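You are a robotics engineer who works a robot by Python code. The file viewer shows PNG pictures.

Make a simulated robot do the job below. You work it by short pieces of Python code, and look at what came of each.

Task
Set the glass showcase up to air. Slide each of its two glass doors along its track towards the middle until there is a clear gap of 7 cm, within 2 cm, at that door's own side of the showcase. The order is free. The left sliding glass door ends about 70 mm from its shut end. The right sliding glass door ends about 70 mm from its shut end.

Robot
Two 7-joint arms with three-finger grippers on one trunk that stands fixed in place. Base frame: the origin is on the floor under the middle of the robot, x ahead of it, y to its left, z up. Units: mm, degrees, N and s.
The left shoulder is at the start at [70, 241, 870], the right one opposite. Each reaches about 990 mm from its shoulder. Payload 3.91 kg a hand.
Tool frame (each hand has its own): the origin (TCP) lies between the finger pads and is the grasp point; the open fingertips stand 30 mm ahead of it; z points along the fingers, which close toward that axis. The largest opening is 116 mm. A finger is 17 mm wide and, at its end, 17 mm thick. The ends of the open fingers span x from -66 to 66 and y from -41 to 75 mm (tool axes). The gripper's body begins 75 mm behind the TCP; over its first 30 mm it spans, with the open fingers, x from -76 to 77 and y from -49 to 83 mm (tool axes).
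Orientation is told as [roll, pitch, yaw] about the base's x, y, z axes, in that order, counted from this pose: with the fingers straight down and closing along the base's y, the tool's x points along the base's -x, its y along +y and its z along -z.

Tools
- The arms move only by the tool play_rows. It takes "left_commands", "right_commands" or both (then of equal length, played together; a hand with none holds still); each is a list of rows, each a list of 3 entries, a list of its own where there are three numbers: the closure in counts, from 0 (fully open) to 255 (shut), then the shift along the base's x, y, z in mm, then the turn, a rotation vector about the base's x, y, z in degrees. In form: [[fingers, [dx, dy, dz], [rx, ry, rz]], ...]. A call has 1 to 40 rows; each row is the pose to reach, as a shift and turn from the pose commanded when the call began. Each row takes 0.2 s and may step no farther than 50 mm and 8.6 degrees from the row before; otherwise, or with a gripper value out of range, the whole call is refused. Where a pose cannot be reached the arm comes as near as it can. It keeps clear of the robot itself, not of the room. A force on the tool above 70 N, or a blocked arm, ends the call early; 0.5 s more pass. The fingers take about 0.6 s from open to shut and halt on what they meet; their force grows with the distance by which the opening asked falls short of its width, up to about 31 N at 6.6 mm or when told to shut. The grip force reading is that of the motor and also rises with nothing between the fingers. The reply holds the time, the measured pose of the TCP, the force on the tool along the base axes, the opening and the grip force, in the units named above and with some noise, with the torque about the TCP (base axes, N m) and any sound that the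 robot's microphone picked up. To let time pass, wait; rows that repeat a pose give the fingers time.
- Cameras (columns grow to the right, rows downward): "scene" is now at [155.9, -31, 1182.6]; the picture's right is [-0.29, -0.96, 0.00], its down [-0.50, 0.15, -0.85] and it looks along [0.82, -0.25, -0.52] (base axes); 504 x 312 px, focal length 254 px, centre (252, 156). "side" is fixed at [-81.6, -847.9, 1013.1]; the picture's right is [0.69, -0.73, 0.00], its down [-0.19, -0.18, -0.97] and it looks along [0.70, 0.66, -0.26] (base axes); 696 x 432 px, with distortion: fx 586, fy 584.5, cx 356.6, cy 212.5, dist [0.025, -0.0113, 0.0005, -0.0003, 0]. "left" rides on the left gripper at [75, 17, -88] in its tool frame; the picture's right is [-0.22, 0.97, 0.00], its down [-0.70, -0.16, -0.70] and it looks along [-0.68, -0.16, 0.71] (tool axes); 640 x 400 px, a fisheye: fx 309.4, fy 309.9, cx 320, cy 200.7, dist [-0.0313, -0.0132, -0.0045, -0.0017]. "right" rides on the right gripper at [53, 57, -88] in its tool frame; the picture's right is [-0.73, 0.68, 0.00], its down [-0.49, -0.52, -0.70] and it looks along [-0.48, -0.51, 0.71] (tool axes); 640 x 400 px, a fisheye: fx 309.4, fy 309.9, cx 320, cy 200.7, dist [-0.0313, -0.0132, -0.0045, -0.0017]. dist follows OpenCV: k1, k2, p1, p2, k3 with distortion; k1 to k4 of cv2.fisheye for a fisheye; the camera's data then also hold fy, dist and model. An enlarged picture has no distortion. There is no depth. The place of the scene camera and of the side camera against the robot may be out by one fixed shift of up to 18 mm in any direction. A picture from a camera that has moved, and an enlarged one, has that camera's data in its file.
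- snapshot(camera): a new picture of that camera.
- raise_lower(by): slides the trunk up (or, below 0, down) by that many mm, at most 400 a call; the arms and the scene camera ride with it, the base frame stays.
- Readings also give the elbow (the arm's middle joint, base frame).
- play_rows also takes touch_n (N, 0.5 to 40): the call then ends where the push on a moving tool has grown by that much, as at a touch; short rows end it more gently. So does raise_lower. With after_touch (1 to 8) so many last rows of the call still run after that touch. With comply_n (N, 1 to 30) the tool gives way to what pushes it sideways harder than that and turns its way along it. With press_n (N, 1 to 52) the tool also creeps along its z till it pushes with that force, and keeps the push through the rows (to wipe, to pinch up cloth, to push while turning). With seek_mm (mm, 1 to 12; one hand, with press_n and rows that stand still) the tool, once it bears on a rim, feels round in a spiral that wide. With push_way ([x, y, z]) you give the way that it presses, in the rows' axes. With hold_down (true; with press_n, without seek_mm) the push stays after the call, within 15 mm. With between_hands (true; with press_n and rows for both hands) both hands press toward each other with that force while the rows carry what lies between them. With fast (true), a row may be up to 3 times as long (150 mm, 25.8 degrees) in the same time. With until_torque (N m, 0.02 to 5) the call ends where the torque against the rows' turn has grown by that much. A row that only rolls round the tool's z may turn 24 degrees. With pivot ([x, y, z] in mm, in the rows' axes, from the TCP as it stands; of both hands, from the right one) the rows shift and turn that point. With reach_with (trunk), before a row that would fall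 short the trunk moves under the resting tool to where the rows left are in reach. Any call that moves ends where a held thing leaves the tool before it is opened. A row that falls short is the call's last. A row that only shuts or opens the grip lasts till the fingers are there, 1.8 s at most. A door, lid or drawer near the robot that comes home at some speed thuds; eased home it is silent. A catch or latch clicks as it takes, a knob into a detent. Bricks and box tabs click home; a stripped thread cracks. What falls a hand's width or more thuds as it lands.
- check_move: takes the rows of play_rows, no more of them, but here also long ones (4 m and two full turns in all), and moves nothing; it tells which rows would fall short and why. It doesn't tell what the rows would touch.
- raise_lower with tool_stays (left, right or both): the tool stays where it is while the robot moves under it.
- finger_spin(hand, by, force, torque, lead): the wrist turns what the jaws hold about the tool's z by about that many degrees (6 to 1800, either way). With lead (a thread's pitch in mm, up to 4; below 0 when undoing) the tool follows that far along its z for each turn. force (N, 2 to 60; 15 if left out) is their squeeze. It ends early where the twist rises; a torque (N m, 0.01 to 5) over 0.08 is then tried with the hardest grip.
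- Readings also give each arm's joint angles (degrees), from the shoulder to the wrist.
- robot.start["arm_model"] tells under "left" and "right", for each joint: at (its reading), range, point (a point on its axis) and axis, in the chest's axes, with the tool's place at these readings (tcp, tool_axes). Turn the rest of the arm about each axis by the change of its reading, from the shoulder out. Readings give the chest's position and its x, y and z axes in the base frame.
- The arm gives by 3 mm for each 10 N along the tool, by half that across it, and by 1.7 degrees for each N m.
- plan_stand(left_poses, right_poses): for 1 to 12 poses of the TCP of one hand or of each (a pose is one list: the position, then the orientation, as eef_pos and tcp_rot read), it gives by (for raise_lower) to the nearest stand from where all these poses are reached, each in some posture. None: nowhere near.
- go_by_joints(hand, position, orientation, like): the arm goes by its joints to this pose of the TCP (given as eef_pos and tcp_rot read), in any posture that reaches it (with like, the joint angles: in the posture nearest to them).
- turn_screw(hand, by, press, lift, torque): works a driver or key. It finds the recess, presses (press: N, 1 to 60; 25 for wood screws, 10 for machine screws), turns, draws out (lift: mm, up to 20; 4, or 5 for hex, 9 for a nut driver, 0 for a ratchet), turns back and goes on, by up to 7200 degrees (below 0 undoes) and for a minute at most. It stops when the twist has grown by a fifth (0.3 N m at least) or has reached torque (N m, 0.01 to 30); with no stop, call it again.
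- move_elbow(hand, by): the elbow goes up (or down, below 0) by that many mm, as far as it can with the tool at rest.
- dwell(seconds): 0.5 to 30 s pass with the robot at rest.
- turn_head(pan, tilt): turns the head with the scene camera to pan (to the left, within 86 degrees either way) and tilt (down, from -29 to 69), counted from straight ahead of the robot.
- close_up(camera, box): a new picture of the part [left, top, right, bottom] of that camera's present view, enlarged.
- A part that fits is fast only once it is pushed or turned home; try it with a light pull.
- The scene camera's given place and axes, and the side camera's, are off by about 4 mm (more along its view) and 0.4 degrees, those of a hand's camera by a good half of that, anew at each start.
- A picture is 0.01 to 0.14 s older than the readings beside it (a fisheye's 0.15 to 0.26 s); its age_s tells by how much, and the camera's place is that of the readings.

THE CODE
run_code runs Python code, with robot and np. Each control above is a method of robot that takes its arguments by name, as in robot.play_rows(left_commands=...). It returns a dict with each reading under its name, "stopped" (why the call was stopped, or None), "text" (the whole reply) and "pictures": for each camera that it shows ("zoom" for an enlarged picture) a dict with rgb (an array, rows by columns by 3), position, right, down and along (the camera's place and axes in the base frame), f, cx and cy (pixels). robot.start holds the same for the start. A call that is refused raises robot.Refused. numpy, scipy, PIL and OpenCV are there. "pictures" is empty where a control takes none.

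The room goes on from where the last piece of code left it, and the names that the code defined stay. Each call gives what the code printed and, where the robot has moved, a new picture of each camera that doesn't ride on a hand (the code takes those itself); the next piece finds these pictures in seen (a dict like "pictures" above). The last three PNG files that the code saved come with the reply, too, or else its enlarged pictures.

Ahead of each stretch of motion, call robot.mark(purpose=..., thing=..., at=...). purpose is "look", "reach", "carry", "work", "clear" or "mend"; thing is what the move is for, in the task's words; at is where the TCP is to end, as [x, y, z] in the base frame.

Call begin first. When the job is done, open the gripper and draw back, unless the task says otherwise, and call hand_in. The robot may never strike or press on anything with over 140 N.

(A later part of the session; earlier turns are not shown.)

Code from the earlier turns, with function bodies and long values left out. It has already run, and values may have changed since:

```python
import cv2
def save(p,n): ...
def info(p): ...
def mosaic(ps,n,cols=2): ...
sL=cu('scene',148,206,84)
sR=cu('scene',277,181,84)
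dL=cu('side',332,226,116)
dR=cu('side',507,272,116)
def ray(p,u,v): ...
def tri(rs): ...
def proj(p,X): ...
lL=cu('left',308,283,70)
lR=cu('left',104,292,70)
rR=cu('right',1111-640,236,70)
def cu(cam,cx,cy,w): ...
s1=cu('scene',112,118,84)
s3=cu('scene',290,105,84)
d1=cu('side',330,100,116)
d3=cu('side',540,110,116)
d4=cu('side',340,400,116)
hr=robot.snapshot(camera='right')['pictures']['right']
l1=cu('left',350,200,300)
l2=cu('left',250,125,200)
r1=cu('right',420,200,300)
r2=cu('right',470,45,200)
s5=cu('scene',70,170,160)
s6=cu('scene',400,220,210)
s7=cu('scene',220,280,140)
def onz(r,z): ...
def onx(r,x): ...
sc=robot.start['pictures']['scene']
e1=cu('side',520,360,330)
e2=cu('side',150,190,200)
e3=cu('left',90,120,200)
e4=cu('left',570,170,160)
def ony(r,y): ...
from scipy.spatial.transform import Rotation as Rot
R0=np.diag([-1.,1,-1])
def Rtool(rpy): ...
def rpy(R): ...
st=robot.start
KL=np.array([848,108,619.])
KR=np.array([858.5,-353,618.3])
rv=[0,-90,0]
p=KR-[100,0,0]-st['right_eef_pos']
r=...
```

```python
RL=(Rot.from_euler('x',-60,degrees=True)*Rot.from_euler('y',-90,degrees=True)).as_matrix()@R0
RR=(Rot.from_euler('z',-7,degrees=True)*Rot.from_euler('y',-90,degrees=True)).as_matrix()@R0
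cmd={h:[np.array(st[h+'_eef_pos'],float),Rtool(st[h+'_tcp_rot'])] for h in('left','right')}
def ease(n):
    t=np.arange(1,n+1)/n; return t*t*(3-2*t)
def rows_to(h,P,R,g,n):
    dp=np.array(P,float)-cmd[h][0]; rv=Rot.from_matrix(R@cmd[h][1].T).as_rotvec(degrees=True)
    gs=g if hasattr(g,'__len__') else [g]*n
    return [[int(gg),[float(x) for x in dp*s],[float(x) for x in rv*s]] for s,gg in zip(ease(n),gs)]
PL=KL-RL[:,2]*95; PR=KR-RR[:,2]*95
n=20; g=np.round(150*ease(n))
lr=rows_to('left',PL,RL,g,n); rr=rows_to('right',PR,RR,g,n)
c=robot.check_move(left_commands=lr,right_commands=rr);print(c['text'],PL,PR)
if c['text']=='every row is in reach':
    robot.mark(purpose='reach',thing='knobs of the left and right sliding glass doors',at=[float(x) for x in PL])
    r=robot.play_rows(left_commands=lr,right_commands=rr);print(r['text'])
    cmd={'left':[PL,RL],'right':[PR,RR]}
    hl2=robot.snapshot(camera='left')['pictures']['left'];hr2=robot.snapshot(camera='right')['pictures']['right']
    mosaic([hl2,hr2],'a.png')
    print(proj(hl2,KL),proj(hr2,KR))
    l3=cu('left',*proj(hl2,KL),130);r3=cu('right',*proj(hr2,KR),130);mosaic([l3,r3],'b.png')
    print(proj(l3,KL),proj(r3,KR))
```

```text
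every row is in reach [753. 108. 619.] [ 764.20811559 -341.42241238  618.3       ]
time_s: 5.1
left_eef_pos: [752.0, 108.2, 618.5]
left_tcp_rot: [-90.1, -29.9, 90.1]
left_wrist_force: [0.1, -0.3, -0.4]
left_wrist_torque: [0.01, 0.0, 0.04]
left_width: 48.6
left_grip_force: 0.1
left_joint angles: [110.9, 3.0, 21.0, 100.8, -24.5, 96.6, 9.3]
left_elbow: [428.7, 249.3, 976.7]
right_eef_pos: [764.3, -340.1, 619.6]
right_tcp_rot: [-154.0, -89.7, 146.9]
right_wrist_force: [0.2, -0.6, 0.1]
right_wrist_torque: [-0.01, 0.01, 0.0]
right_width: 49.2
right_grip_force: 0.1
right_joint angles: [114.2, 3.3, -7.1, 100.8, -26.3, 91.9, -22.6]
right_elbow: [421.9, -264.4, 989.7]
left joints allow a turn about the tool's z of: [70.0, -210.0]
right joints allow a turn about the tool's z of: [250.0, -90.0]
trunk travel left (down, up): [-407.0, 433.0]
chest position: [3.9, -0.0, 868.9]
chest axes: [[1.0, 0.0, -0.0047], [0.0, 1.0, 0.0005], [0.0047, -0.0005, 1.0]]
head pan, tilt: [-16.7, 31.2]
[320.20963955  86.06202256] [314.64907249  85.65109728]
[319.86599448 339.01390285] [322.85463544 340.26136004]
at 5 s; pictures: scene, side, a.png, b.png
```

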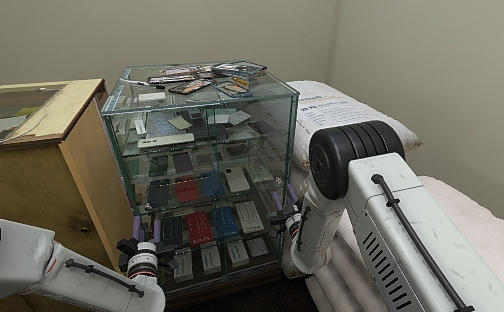

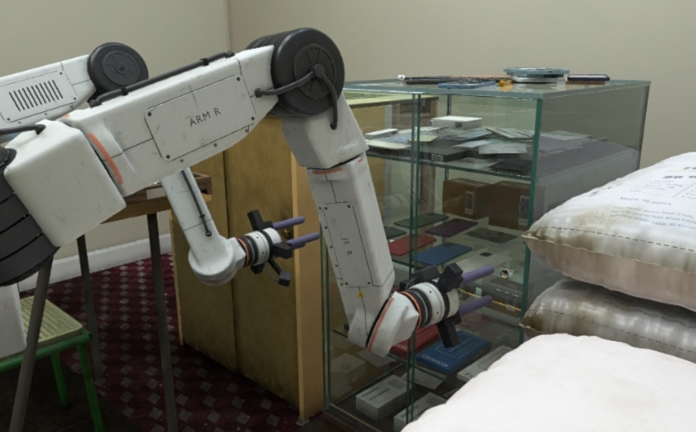

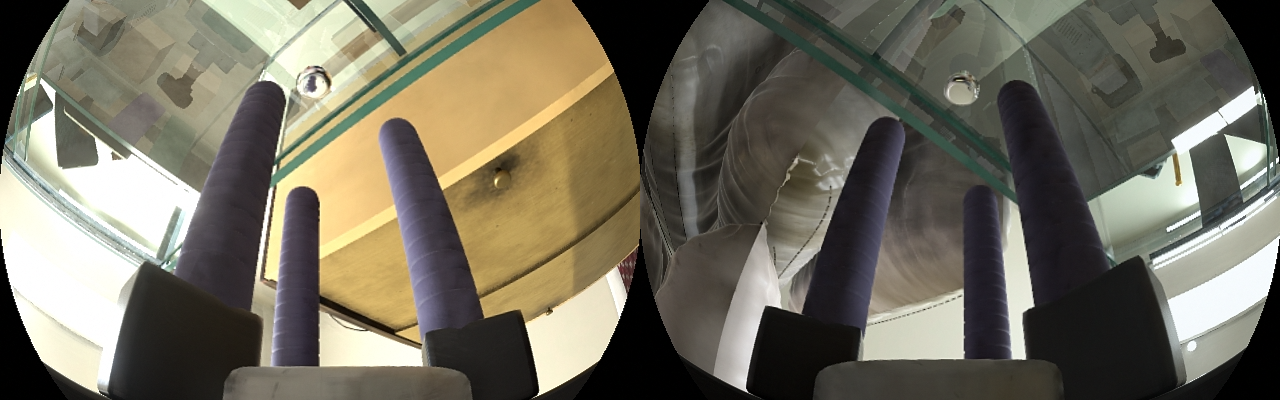

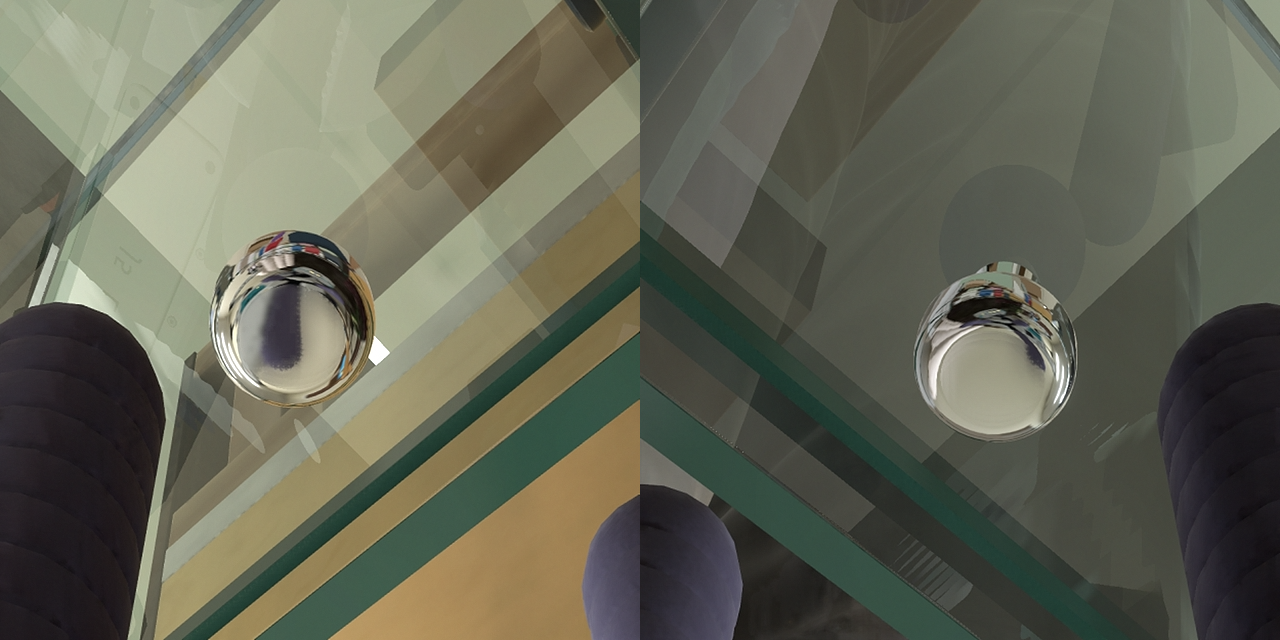

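```python
print('L',tri([ray(l3,293,318),ray(lL,297,297)]),'face',tri([ray(l3,291,337),ray(lL,287,284)]))
print('R',tri([ray(r3,355,355),ray(rR,308,311)]),tri([ray(r3,355,355),ray(rR,308,311),ray(lR,374,292)]),'face',tri([ray(r3,351,380),ray(rR,294,296),ray(lR,363,287)]))
for p,w,X in [(l3,166,KL),(r3,164,KR)]:
    d=X-p['position'];print('dia',w/p['f']*(d@p['along']))
def tips(h,r):
    R=Rtool(r[h+'_tcp_rot']);P=np.array(r[h+'_eef_pos']);rad=r[h+'_width']/2+8.5
    return [P+R@np.array([rad*np.cos(a),rad*np.sin(a),21.5]) for a in np.radians([90,210,330])]
def draw_sphere(im,p,X,rad,col):
    d=X-p['position'];d/=np.linalg.norm(d);a=np.cross(d,[0,0,1]);a/=np.linalg.norm(a);b=np.cross(d,a)
    pts=np.array([proj(p,X+rad*(a*np.cos(t)+b*np.sin(t))) for t in np.linspace(0,2*np.pi,60)])
    cv2.polylines(im,[np.round(pts).astype(np.int32)],True,col,1)
out=[]
for h,K in(('left',KL),('right',KR)):
    p=cu(h,325,135,200);q=dict(p);q['rgb']=p['rgb'].copy()
    for X in tips(h,r): draw_sphere(q['rgb'],p,X,8.5,(255,0,0))
    draw_sphere(q['rgb'],p,K,11,(0,255,0));out.append(q)
mosaic(out,'a.png')
fl=cu('side',310,228,116);fr=cu('side',490,280,116);out=[]
for h,p,K in(('left',fl,KL),('right',fr,KR)):
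    q=dict(p);q['rgb']=p['rgb'].copy()
    for X in tips(h,r): draw_sphere(q['rgb'],p,X,8.5,(255,0,0))
    draw_sphere(q['rgb'],p,K,11,(0,255,0));out.append(q)
mosaic(out,'b.png')
print('sack corners',tri([ray(hr2,798-640,157),ray(r1,273,1133-640)]),proj(hr2,[782,-420,568]),proj(hr2,[785,-409,721]))
```

```text
L (array([850. , 105.8, 619.2]), [2.1, 2.1]) face (array([844.4, 105.7, 619.6]), [1.9, 1.9])
R (array([ 854.4, -350.8,  621.4]), [1.2, 1.2]) (array([ 856.2, -350.8,  620.7]), [1.5, 1.7, 1.5]) face (array([ 850.3, -350.7,  620.7]), [1.5, 1.9, 1.8])
dia 22.72975731599172
dia 22.35477582661439
sack corners (array([ 913.7, -504. ,  601.8]), [57.1, 57.1]) [152.81440833 183.65783682] [358.12582658 279.82624855]
at 5 s; pictures: a.png, b.png
```

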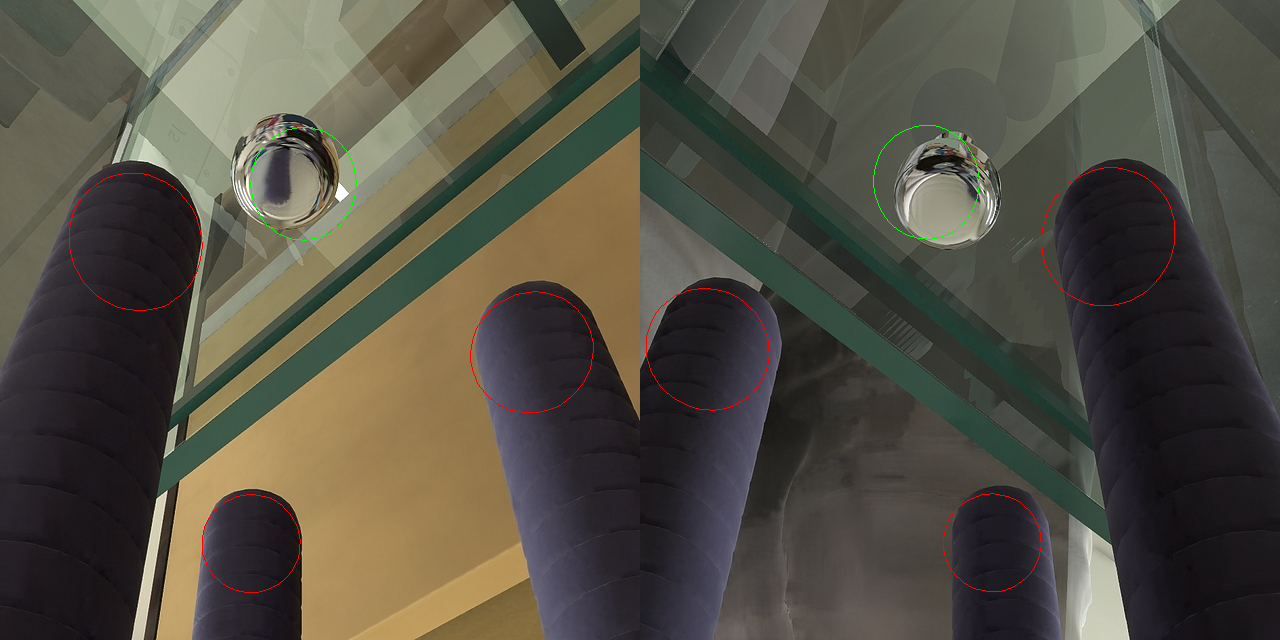

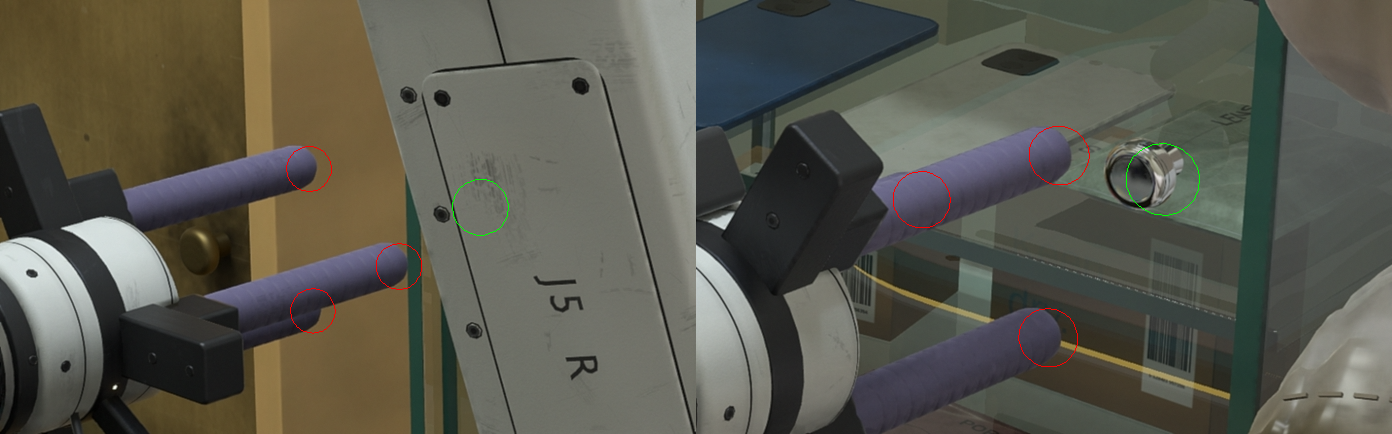

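```python
from scipy.optimize import least_squares
pl=cu('left',325,135,200);pr=cu('right',325,135,200)
obs=[('left',l3,'L',293,318),('left',lL,'L',297,297),('scene',sL,'L',251,165),('side',dL,'L',337,218),
('right',r3,'R',355,355),('right',rR,'R',308,311),('left',lR,'R',374,292),('scene',sR,'R',263,158),('side',dR,'R',342,222),
('scene',s1,'TL',187,121),('side',d1,'TL',260,114),('scene',s3,'TR',310,83),('side',d3,'TR',361,115),
('left',l1,'C',336,117),('right',r2,'C',469,102),('side',d4,'C',133,361),
('left',l2,'BL',573,313),('right',r2,'BL',405,178),('scene',s7,'BL',48,268),('side',d4,'BL',257,311),
('left',l3,'Lf',291,337),('left',lL,'Lf',287,284),('side',dL,'Lf',328,220),
('right',r3,'Rf',351,380),('right',rR,'Rf',294,296),('left',lR,'Rf',363,287),('side',dR,'Rf',333,227),
('right',r3,'Rb',366,292),('left',lR,'Rb',408,310),('side',dR,'Rb',372,209),('right',rR,'Rb',352,345),
('left',lL,'Lb',316,353),('side',dL,'Lb',374,209),('scene',sL,'Lb',253,146)]
known=[]
def near(h,p,uv):
    T=tips(h,r);return min(T,key=lambda X:np.linalg.norm(proj(p,X)-uv))
for uv in[(134,231),(537,341),(252,538)]: known.append(('left',pl,near('left',pl,uv),*uv))
for uv in[(481,228),(78,339),(361,535)]: known.append(('right',pr,near('right',pr,uv),*uv))
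for uv in[(294,167),(385,264)]: known.append(('side',fl,near('left',fl,uv),*uv))
for uv in[(345,155),(335,337)]: known.append(('side',fr,near('right',fr,uv),*uv))
cams=['left','right','scene','side'];names=sorted({o[2] for o in obs})
X0=np.array([tri([ray(o[1],o[3],o[4]) for o in obs if o[2]==n])[0] for n in names])
def cray(c,p,u,v):
    o,d=ray(p,u,v);B=np.array([p['right'],p['down'],p['along']]).T
    return o+B@c[:3],Rot.from_rotvec(B@c[3:],degrees=True).apply(d)
def res(x):
    C=x[:24].reshape(4,6);X=x[24:].reshape(-1,3);e=[]
    for cam,p,n,u,v in obs+known:
        o,d=cray(C[cams.index(cam)],p,u,v);P=X[names.index(n)] if isinstance(n,str) else n
        e+=list(np.cross(P-o,d)/(0.5+0.001*np.linalg.norm(P-o)))
    for i in range(4): e+=list(C[i]/([1.5]*3+[.2]*3 if i<2 else [8]*3+[.3]*3))
    return np.array(e)
s=least_squares(res,np.r_[np.zeros(24),X0.ravel()],loss='soft_l1')
CC=dict(zip(cams,s.x[:24].reshape(4,6)));PT=dict(zip(names,s.x[24:].reshape(-1,3)))
print({k:v.round(2) for k,v in CC.items()});print({k:v.round(1) for k,v in PT.items()},np.abs(s.fun).max())
print('near sack',tri([ray(hr2,125,225),ray(hr,370,226)]),'lower back sack',tri([ray(hr2,158,157),ray(r1,215,345)]))
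```

```text
{'left': array([ 0.5 ,  1.1 ,  1.02, -0.05, -0.35,  0.17]), 'right': array([-2.  ,  0.95,  0.19, -0.15,  0.17, -0.05]), 'scene': array([ 2.59, -7.93,  4.02,  0.31,  0.3 ,  0.02]), 'side': array([ 4.14, -0.14,  0.78,  0.01,  0.05, -0.03])}
{'BL': array([857.3, 144.2,  99.4]), 'C': array([888.3, 265.9,  -1.1]), 'L': array([847.7, 104.7, 620.9]), 'Lb': array([866.1, 104.2, 620.8]), 'Lf': array([842.2, 104.7, 621.2]), 'R': array([ 855.3, -352.6,  621.9]), 'Rb': array([ 872.6, -352.3,  621.9]), 'Rf': array([ 849.3, -352.7,  621.9]), 'TL': array([848.3, 149.6, 950.8]), 'TR': array([ 849. , -397.5,  951.8])} 1.774334468027442
near sack (array([ 777.2, -480.1,  562.6]), [1.7, 1.7]) lower back sack (array([ 801.8, -427.4,  561.1]), [3.3, 3.3])
at 5 s; pictures: 052_zoom.png, 053_zoom.png
```

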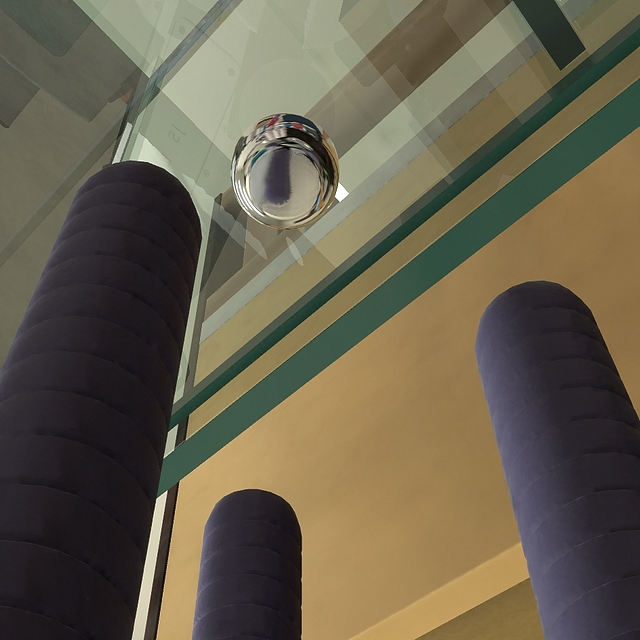

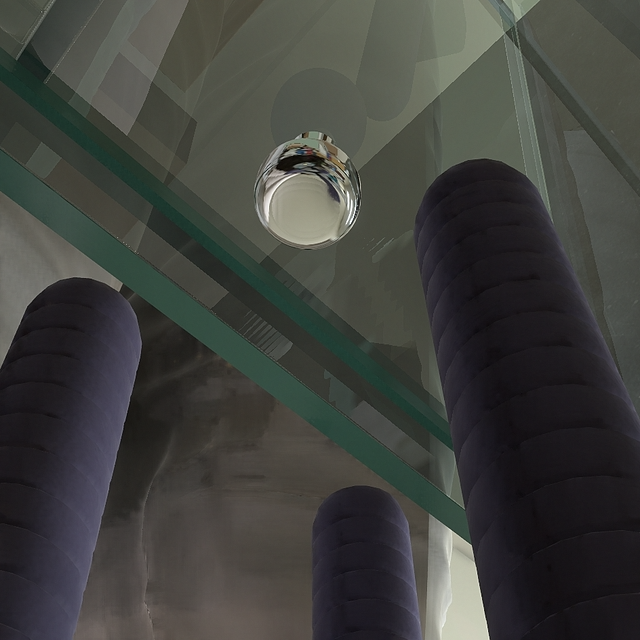

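```python
RR2=(Rot.from_euler('z',-3,degrees=True)*Rot.from_euler('y',-90,degrees=True)).as_matrix()@R0
GL=np.array([831.5,104.6,621.4]); GR=np.array([838,-352.3,621.0])
lr=rows_to('left',GL,RL,150,8); rr=rows_to('right',GR,RR2,150,8)
robot.mark(purpose='reach',thing='knobs of the left and right sliding glass doors',at=[float(x) for x in GL])
r=robot.play_rows(left_commands=lr,right_commands=rr,touch_n=8);print(r['text'],r['stopped'])
if not r['stopped']: cmd={'left':[GL,RL],'right':[GR,RR2]}
def look():
    out=[];ps={}
    for h in('left','right'):
        p=cu(h,325,150,230);ps[h]=p;q=dict(p);q['rgb']=p['rgb'].copy()
        R=Rtool(r[h+'_tcp_rot']);P=np.array(r[h+'_eef_pos'])
        draw_sphere(q['rgb'],p,P+R[:,2]*17,11,(0,255,0));out.append(q)
    mosaic(out,'a.png');return ps
ps=look()
```

```text
time_s: 9.0
left_eef_pos: [832.1, 106.2, 622.4]
left_tcp_rot: [-90.0, -29.9, 90.0]
left_wrist_force: [-1.9, 0.1, -1.1]
left_wrist_torque: [0.04, 0.03, -0.07]
left_width: 48.6
left_grip_force: 0.1
left_joint angles: [106.2, 4.4, 23.8, 85.4, -20.7, 81.9, 11.6]
left_elbow: [433.0, 252.7, 944.5]
right_eef_pos: [839.8, -351.5, 621.0]
right_tcp_rot: [-138.7, -90.0, 135.6]
right_wrist_force: [1.1, 1.1, 0.2]
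right_wrist_torque: [-0.02, -0.01, -0.01]
right_width: 49.2
right_grip_force: 0.0
right_joint angles: [110.2, 7.0, -6.3, 85.7, -28.4, 78.6, -16.3]
right_elbow: [425.3, -290.5, 966.2]
left joints allow a turn about the tool's z of: [90.0, -230.0]
right joints allow a turn about the tool's z of: [240.0, -190.0]
trunk travel left (down, up): [-407.0, 433.0]
chest position: [4.2, -0.0, 868.9]
chest axes: [[1.0, 0.0, -0.005], [0.0, 1.0, 0.0005], [0.005, -0.0005, 1.0]]
head pan, tilt: [-16.7, 31.2] None
at 9 s; pictures: scene, side, a.png
```

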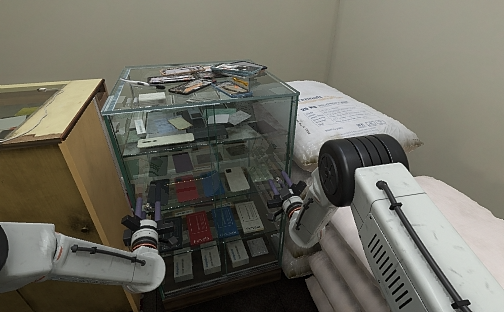

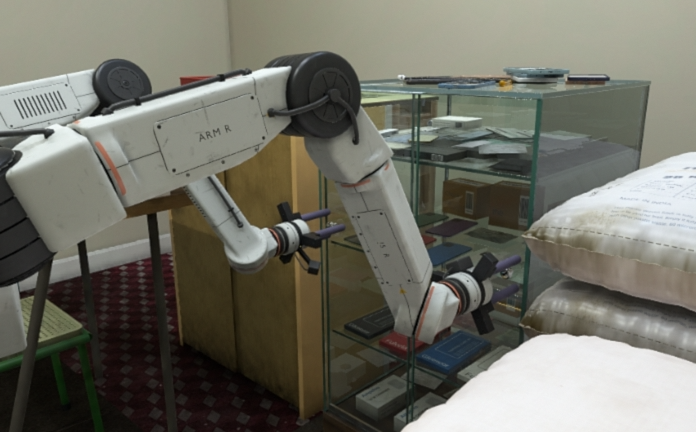

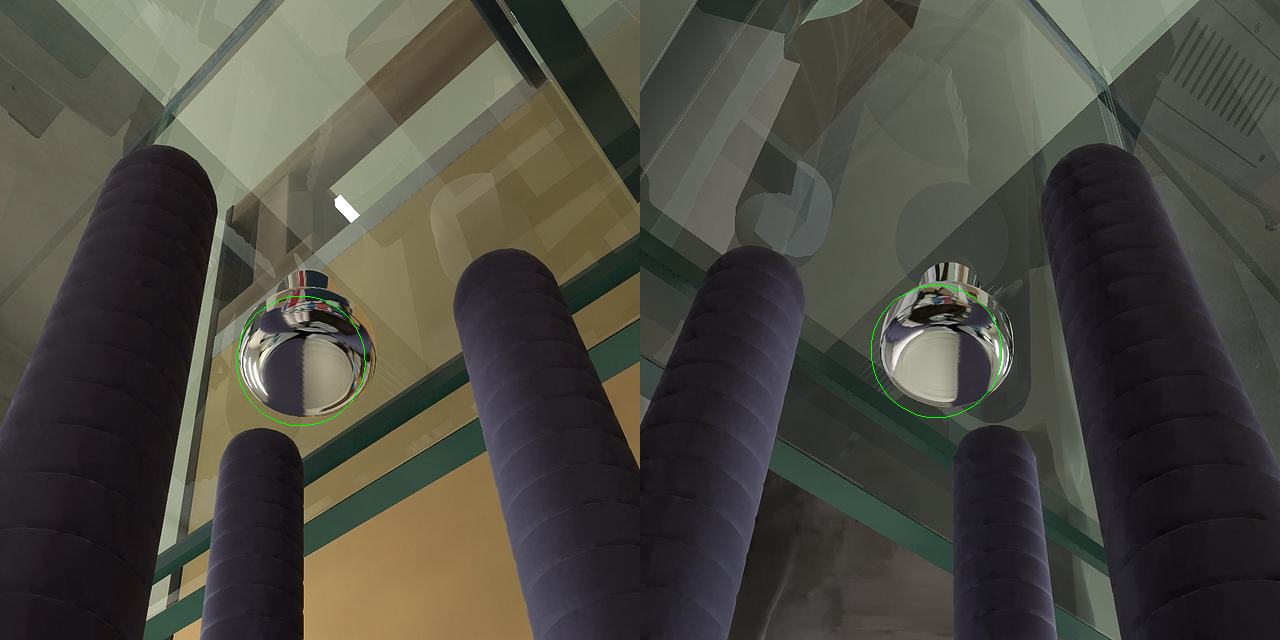

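```python
robot.mark(purpose='reach',thing='knobs of the left and right sliding glass doors',at=[float(x) for x in GL])
rows=[[g,[0,0,0],[0,0,0]] for g in (190,220,220)]
r=robot.play_rows(left_commands=rows,right_commands=rows);print(r['text'],r['stopped'])
rg=r
ps=look()
```

```text
time_s: 10.4
left_eef_pos: [831.4, 105.3, 623.3]
left_tcp_rot: [-89.8, -30.0, 90.0]
left_wrist_force: [-2.8, 1.0, 3.4]
left_mean force: [-1.99, 0.41, 1.17]
left_wrist_torque: [0.02, -0.04, -0.06]
left_width: 24.0
left_grip_force: 26.6
left_joint angles: [106.3, 4.4, 23.8, 85.5, -20.6, 81.8, 11.5]
left_elbow: [433.4, 256.8, 945.8]
right_eef_pos: [839.6, -351.7, 621.3]
right_tcp_rot: [96.4, -89.9, -99.6]
right_wrist_force: [1.1, -1.3, 0.3]
right_mean force: [0.34, -0.39, 0.06]
right_wrist_torque: [0.01, -0.01, 0.0]
right_width: 22.8
right_grip_force: 30.1
right_joint angles: [110.2, 7.0, -6.3, 85.8, -28.4, 78.5, -16.1]
right_elbow: [426.0, -290.2, 965.4]
left joints allow a turn about the tool's z of: [90.0, -230.0]
right joints allow a turn about the tool's z of: [240.0, -190.0]
trunk travel left (down, up): [-407.0, 433.0]
chest position: [3.9, -0.3, 868.9]
chest axes: [[1.0, 0.0, -0.0047], [0.0, 1.0, 0.0008], [0.0047, -0.0008, 1.0]]
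head pan, tilt: [-16.7, 31.2] None
at 10 s; pictures: scene, side, a.png
```

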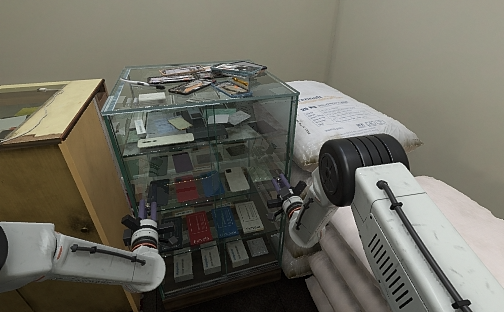

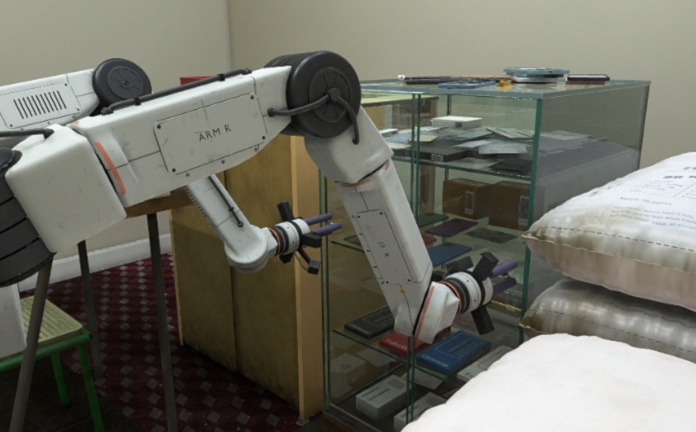

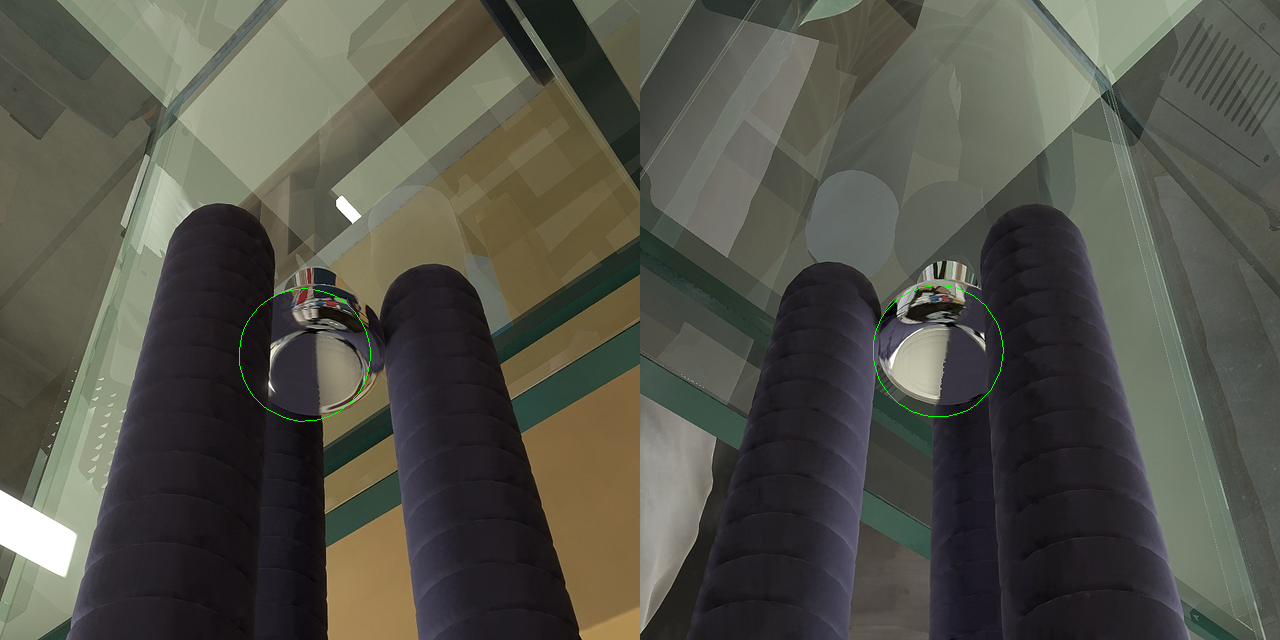

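```python
EL=GL+[0,-70.5,0]; ER=GR+[0,70.5,0]
lr=rows_to('left',EL,RL,220,12); rr=rows_to('right',ER,RR2,220,12)
print(robot.check_move(left_commands=lr,right_commands=rr)['text'])
robot.mark(purpose='work',thing='left and right sliding glass doors',at=[float(x) for x in EL])
r=robot.play_rows(left_commands=lr,right_commands=rr,touch_n=30);print(r['text'],r['stopped'])
if not r['stopped']: cmd={'left':[EL,RL],'right':[ER,RR2]}
ps=look()
hl4=robot.snapshot(camera='left')['pictures']['left'];hr4=robot.snapshot(camera='right')['pictures']['right']
mosaic([hl4,hr4],'b.png')
```

```text
every row is in reach
time_s: 13.9
left_eef_pos: [832.7, 38.7, 622.5]
left_tcp_rot: [-89.9, -30.1, 90.2]
left_wrist_force: [-1.6, 4.2, 0.4]
left_wrist_torque: [0.02, -0.12, 0.02]
left_width: 24.0
left_grip_force: 26.1
left_joint angles: [104.2, -1.8, 27.2, 80.8, -14.9, 82.2, 7.0]
left_elbow: [434.8, 215.1, 928.9]
right_eef_pos: [837.3, -281.7, 621.4]
right_tcp_rot: [64.9, -89.7, -68.3]
right_wrist_force: [1.6, -3.0, 1.0]
right_wrist_torque: [0.02, 0.07, -0.19]
right_width: 22.8
right_grip_force: 30.5
right_joint angles: [110.8, 1.5, -2.1, 87.6, -21.0, 79.1, -21.4]
right_elbow: [428.3, -252.8, 968.5]
left joints allow a turn about the tool's z of: [80.0, -230.0]
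right joints allow a turn about the tool's z of: [250.0, -90.0]
trunk travel left (down, up): [-407.0, 433.0]
chest position: [4.0, -0.1, 868.9]
chest axes: [[1.0, 0.0001, -0.0049], [-0.0001, 1.0, 0.0006], [0.0049, -0.0006, 1.0]]
head pan, tilt: [-16.7, 31.2] None
at 14 s; pictures: scene, side, a.png, b.png
```

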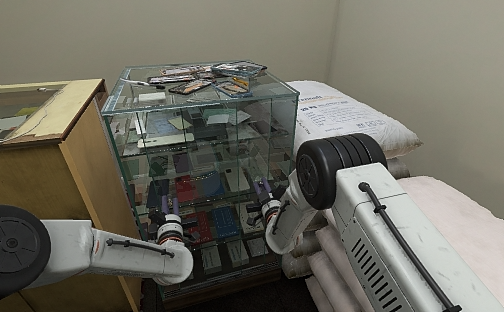

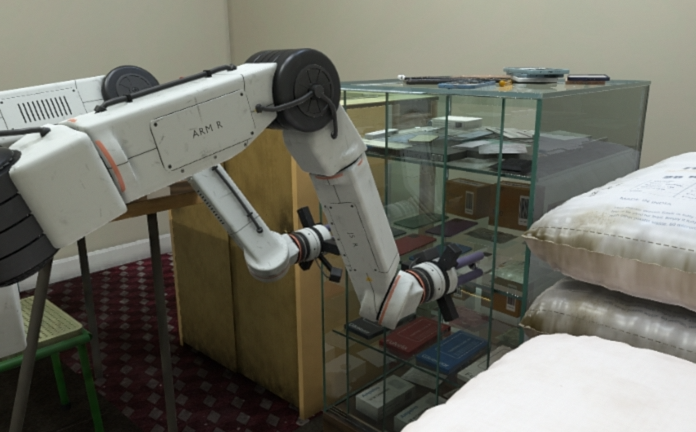

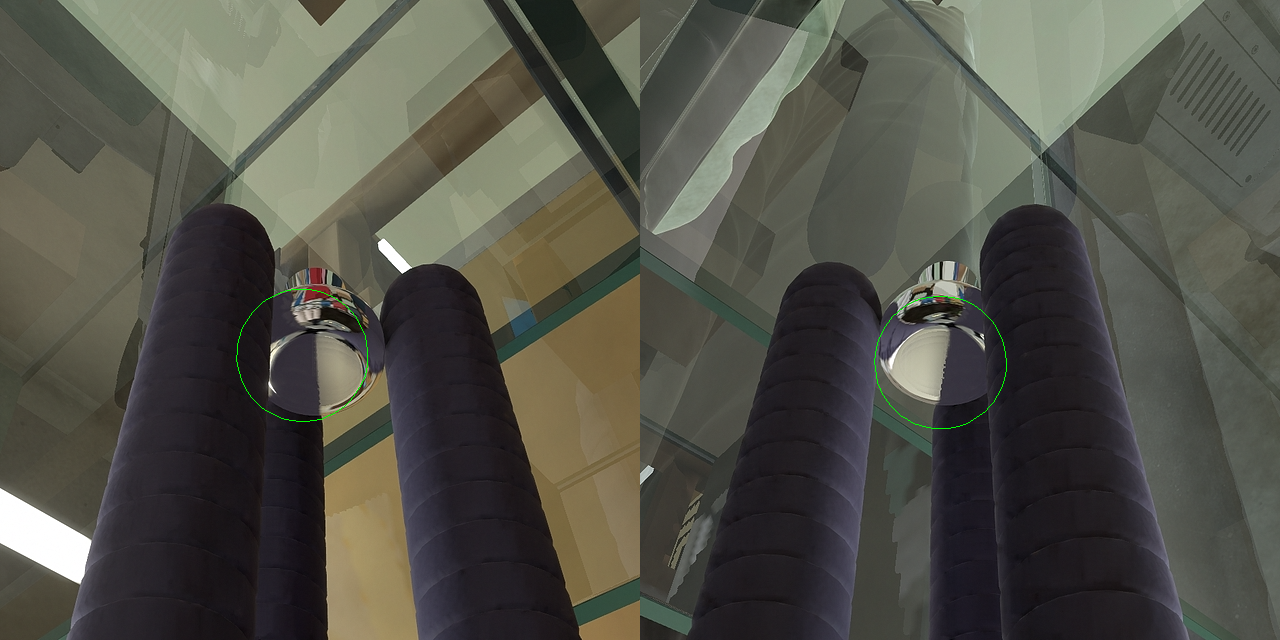

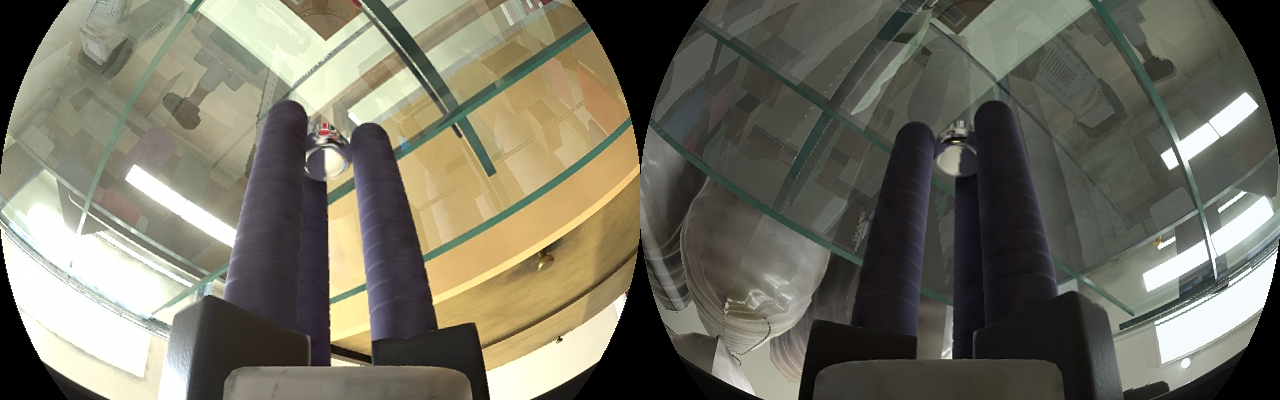

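```python
t1=cu('scene',112,118,84); t3=cu('scene',290,105,84)
mosaic([s1,s3,t1,t3],'a.png')
def cx_(cam,p,u,v,x): return onx(cray(CC[cam],p,u,v),x)
print('left door edge',cx_('left',hl4,520,73,868),'side pane',cx_('left',hl4,540,191,851))
print('right door edge',cx_('right',hr4,780-640,81,876),'side pane',cx_('right',hr4,750-640,197,851))
```

```text
left door edge [868.   75.4 525.9] side pane [851.  141.4 544.4]
right door edge [ 876.  -320.4  534.3] side pane [ 851.  -384.6  548.6]
at 14 s; pictures: a.png
```

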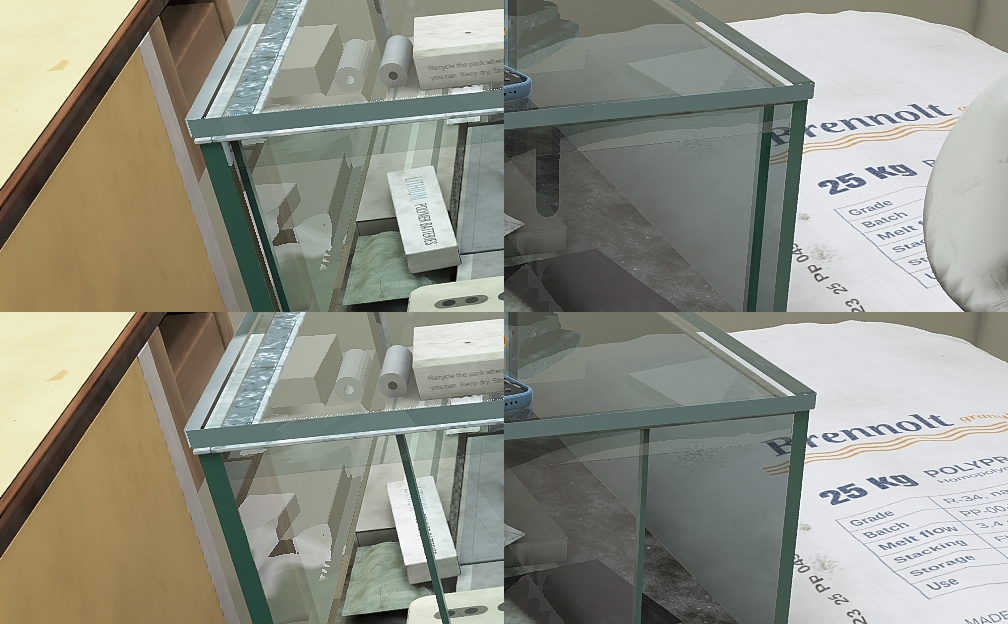

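```python
a0=cx_('scene',s1,238,143,867);a1=cx_('scene',t1,401,435-312,867);aS=cx_('scene',t1,219,455-312,850)
b0=cx_('scene',s3,768-504,107,875);b1=cx_('scene',t3,644-504,432-312,875);bS=cx_('scene',t3,795-504,415-312,850)
print(a0,a1,aS,b0,b1,bS)
gl=aS[1]-a1[1];gr=b1[1]-bS[1];print('travel',a0[1]-a1[1],b1[1]-b0[1],'gaps',gl,gr)
if abs(gl-70)<9 and abs(gr-70)<9:
    BL=EL+[-130,0,0];BR=ER+[-130,0,0]
    op=[[g,[0,0,0],[0,0,0]] for g in (150,150)]
    lr=op+rows_to('left',BL,RL,[150,150,150,130,100,60,30,0,0,0],10); rr=op+rows_to('right',BR,RR2,[150,150,150,130,100,60,30,0,0,0],10)
    c=robot.check_move(left_commands=lr,right_commands=rr);print(c['text'])
    if c['text']=='every row is in reach':
        robot.mark(purpose='clear',thing='left and right sliding glass doors',at=[float(x) for x in BL])
        r=robot.play_rows(left_commands=lr,right_commands=rr);print(r['text'],r['stopped'])
        u1=cu('scene',112,118,84); u3=cu('scene',290,105,84);mosaic([t1,t3,u1,u3],'a.png')
        hl5=robot.snapshot(camera='left')['pictures']['left'];hr5=robot.snapshot(camera='right')['pictures']['right']
        mosaic([hl5,hr5],'b.png')
```

```text
[867.  137.8 932.3] [867.   70.9 933.2] [850.  140.5 938.4] [ 875.  -385.8  932.6] [ 875.  -315.6  931.2] [ 850.  -387.7  941.3]
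travel 66.9 70.19999999999999 gaps 69.6 72.09999999999997
every row is in reach
time_s: 17.0
left_eef_pos: [702.2, 36.2, 622.7]
left_tcp_rot: [-90.2, -29.9, 90.0]
left_wrist_force: [0.4, 0.0, 0.0]
left_wrist_torque: [-0.01, -0.02, 0.0]
left_width: 116.3
left_grip_force: 0.1
left_joint angles: [112.2, -6.2, 24.4, 104.8, -19.0, 105.4, 5.0]
left_elbow: [421.4, 185.7, 979.8]
right_eef_pos: [709.3, -281.5, 620.7]
right_tcp_rot: [-138.2, -89.8, 135.2]
right_wrist_force: [-0.6, 0.9, -0.5]
right_wrist_torque: [-0.03, -0.01, 0.03]
right_width: 115.5
right_grip_force: 0.1
right_joint angles: [116.6, -3.8, -6.4, 111.8, -28.5, 102.6, -25.1]
right_elbow: [417.4, -217.4, 1008.1]
left joints allow a turn about the tool's z of: [50.0, -220.0]
right joints allow a turn about the tool's z of: [250.0, -50.0]
trunk travel left (down, up): [-407.0, 433.0]
chest position: [3.7, -0.1, 869.1]
chest axes: [[1.0, 0.0, -0.0045], [0.0, 1.0, 0.0006], [0.0045, -0.0006, 1.0]]
head pan, tilt: [-16.7, 31.2] None
at 17 s; pictures: scene, side, a.png, b.png
```

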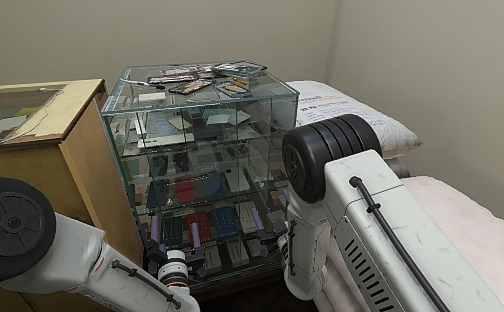

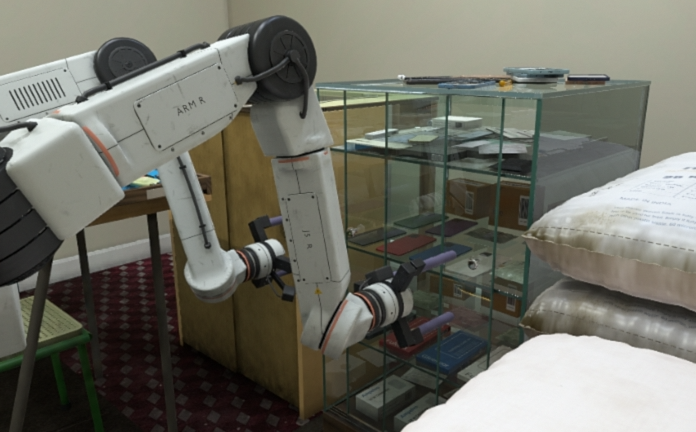

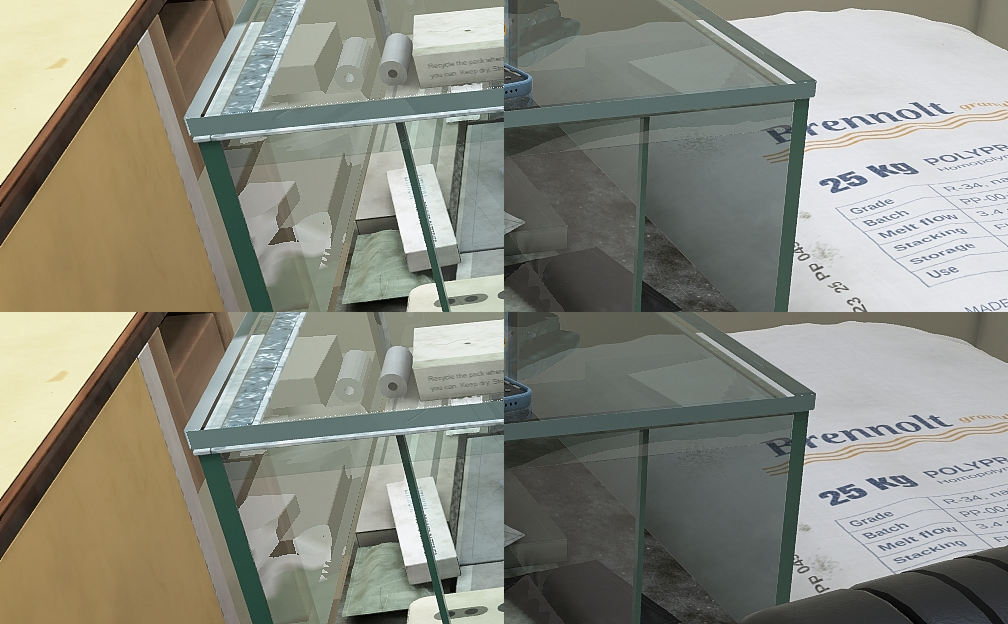

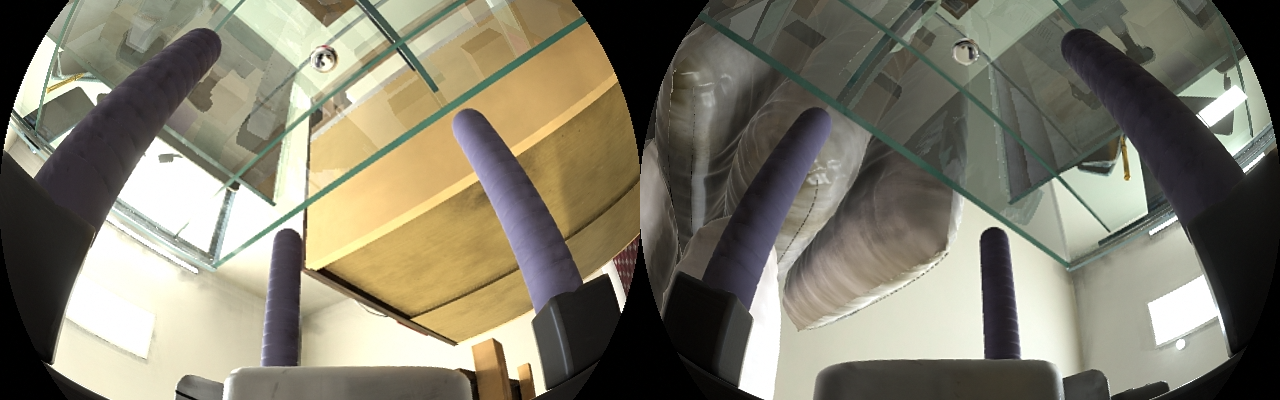

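Request:
hand_in()

```text
Handed in.
```

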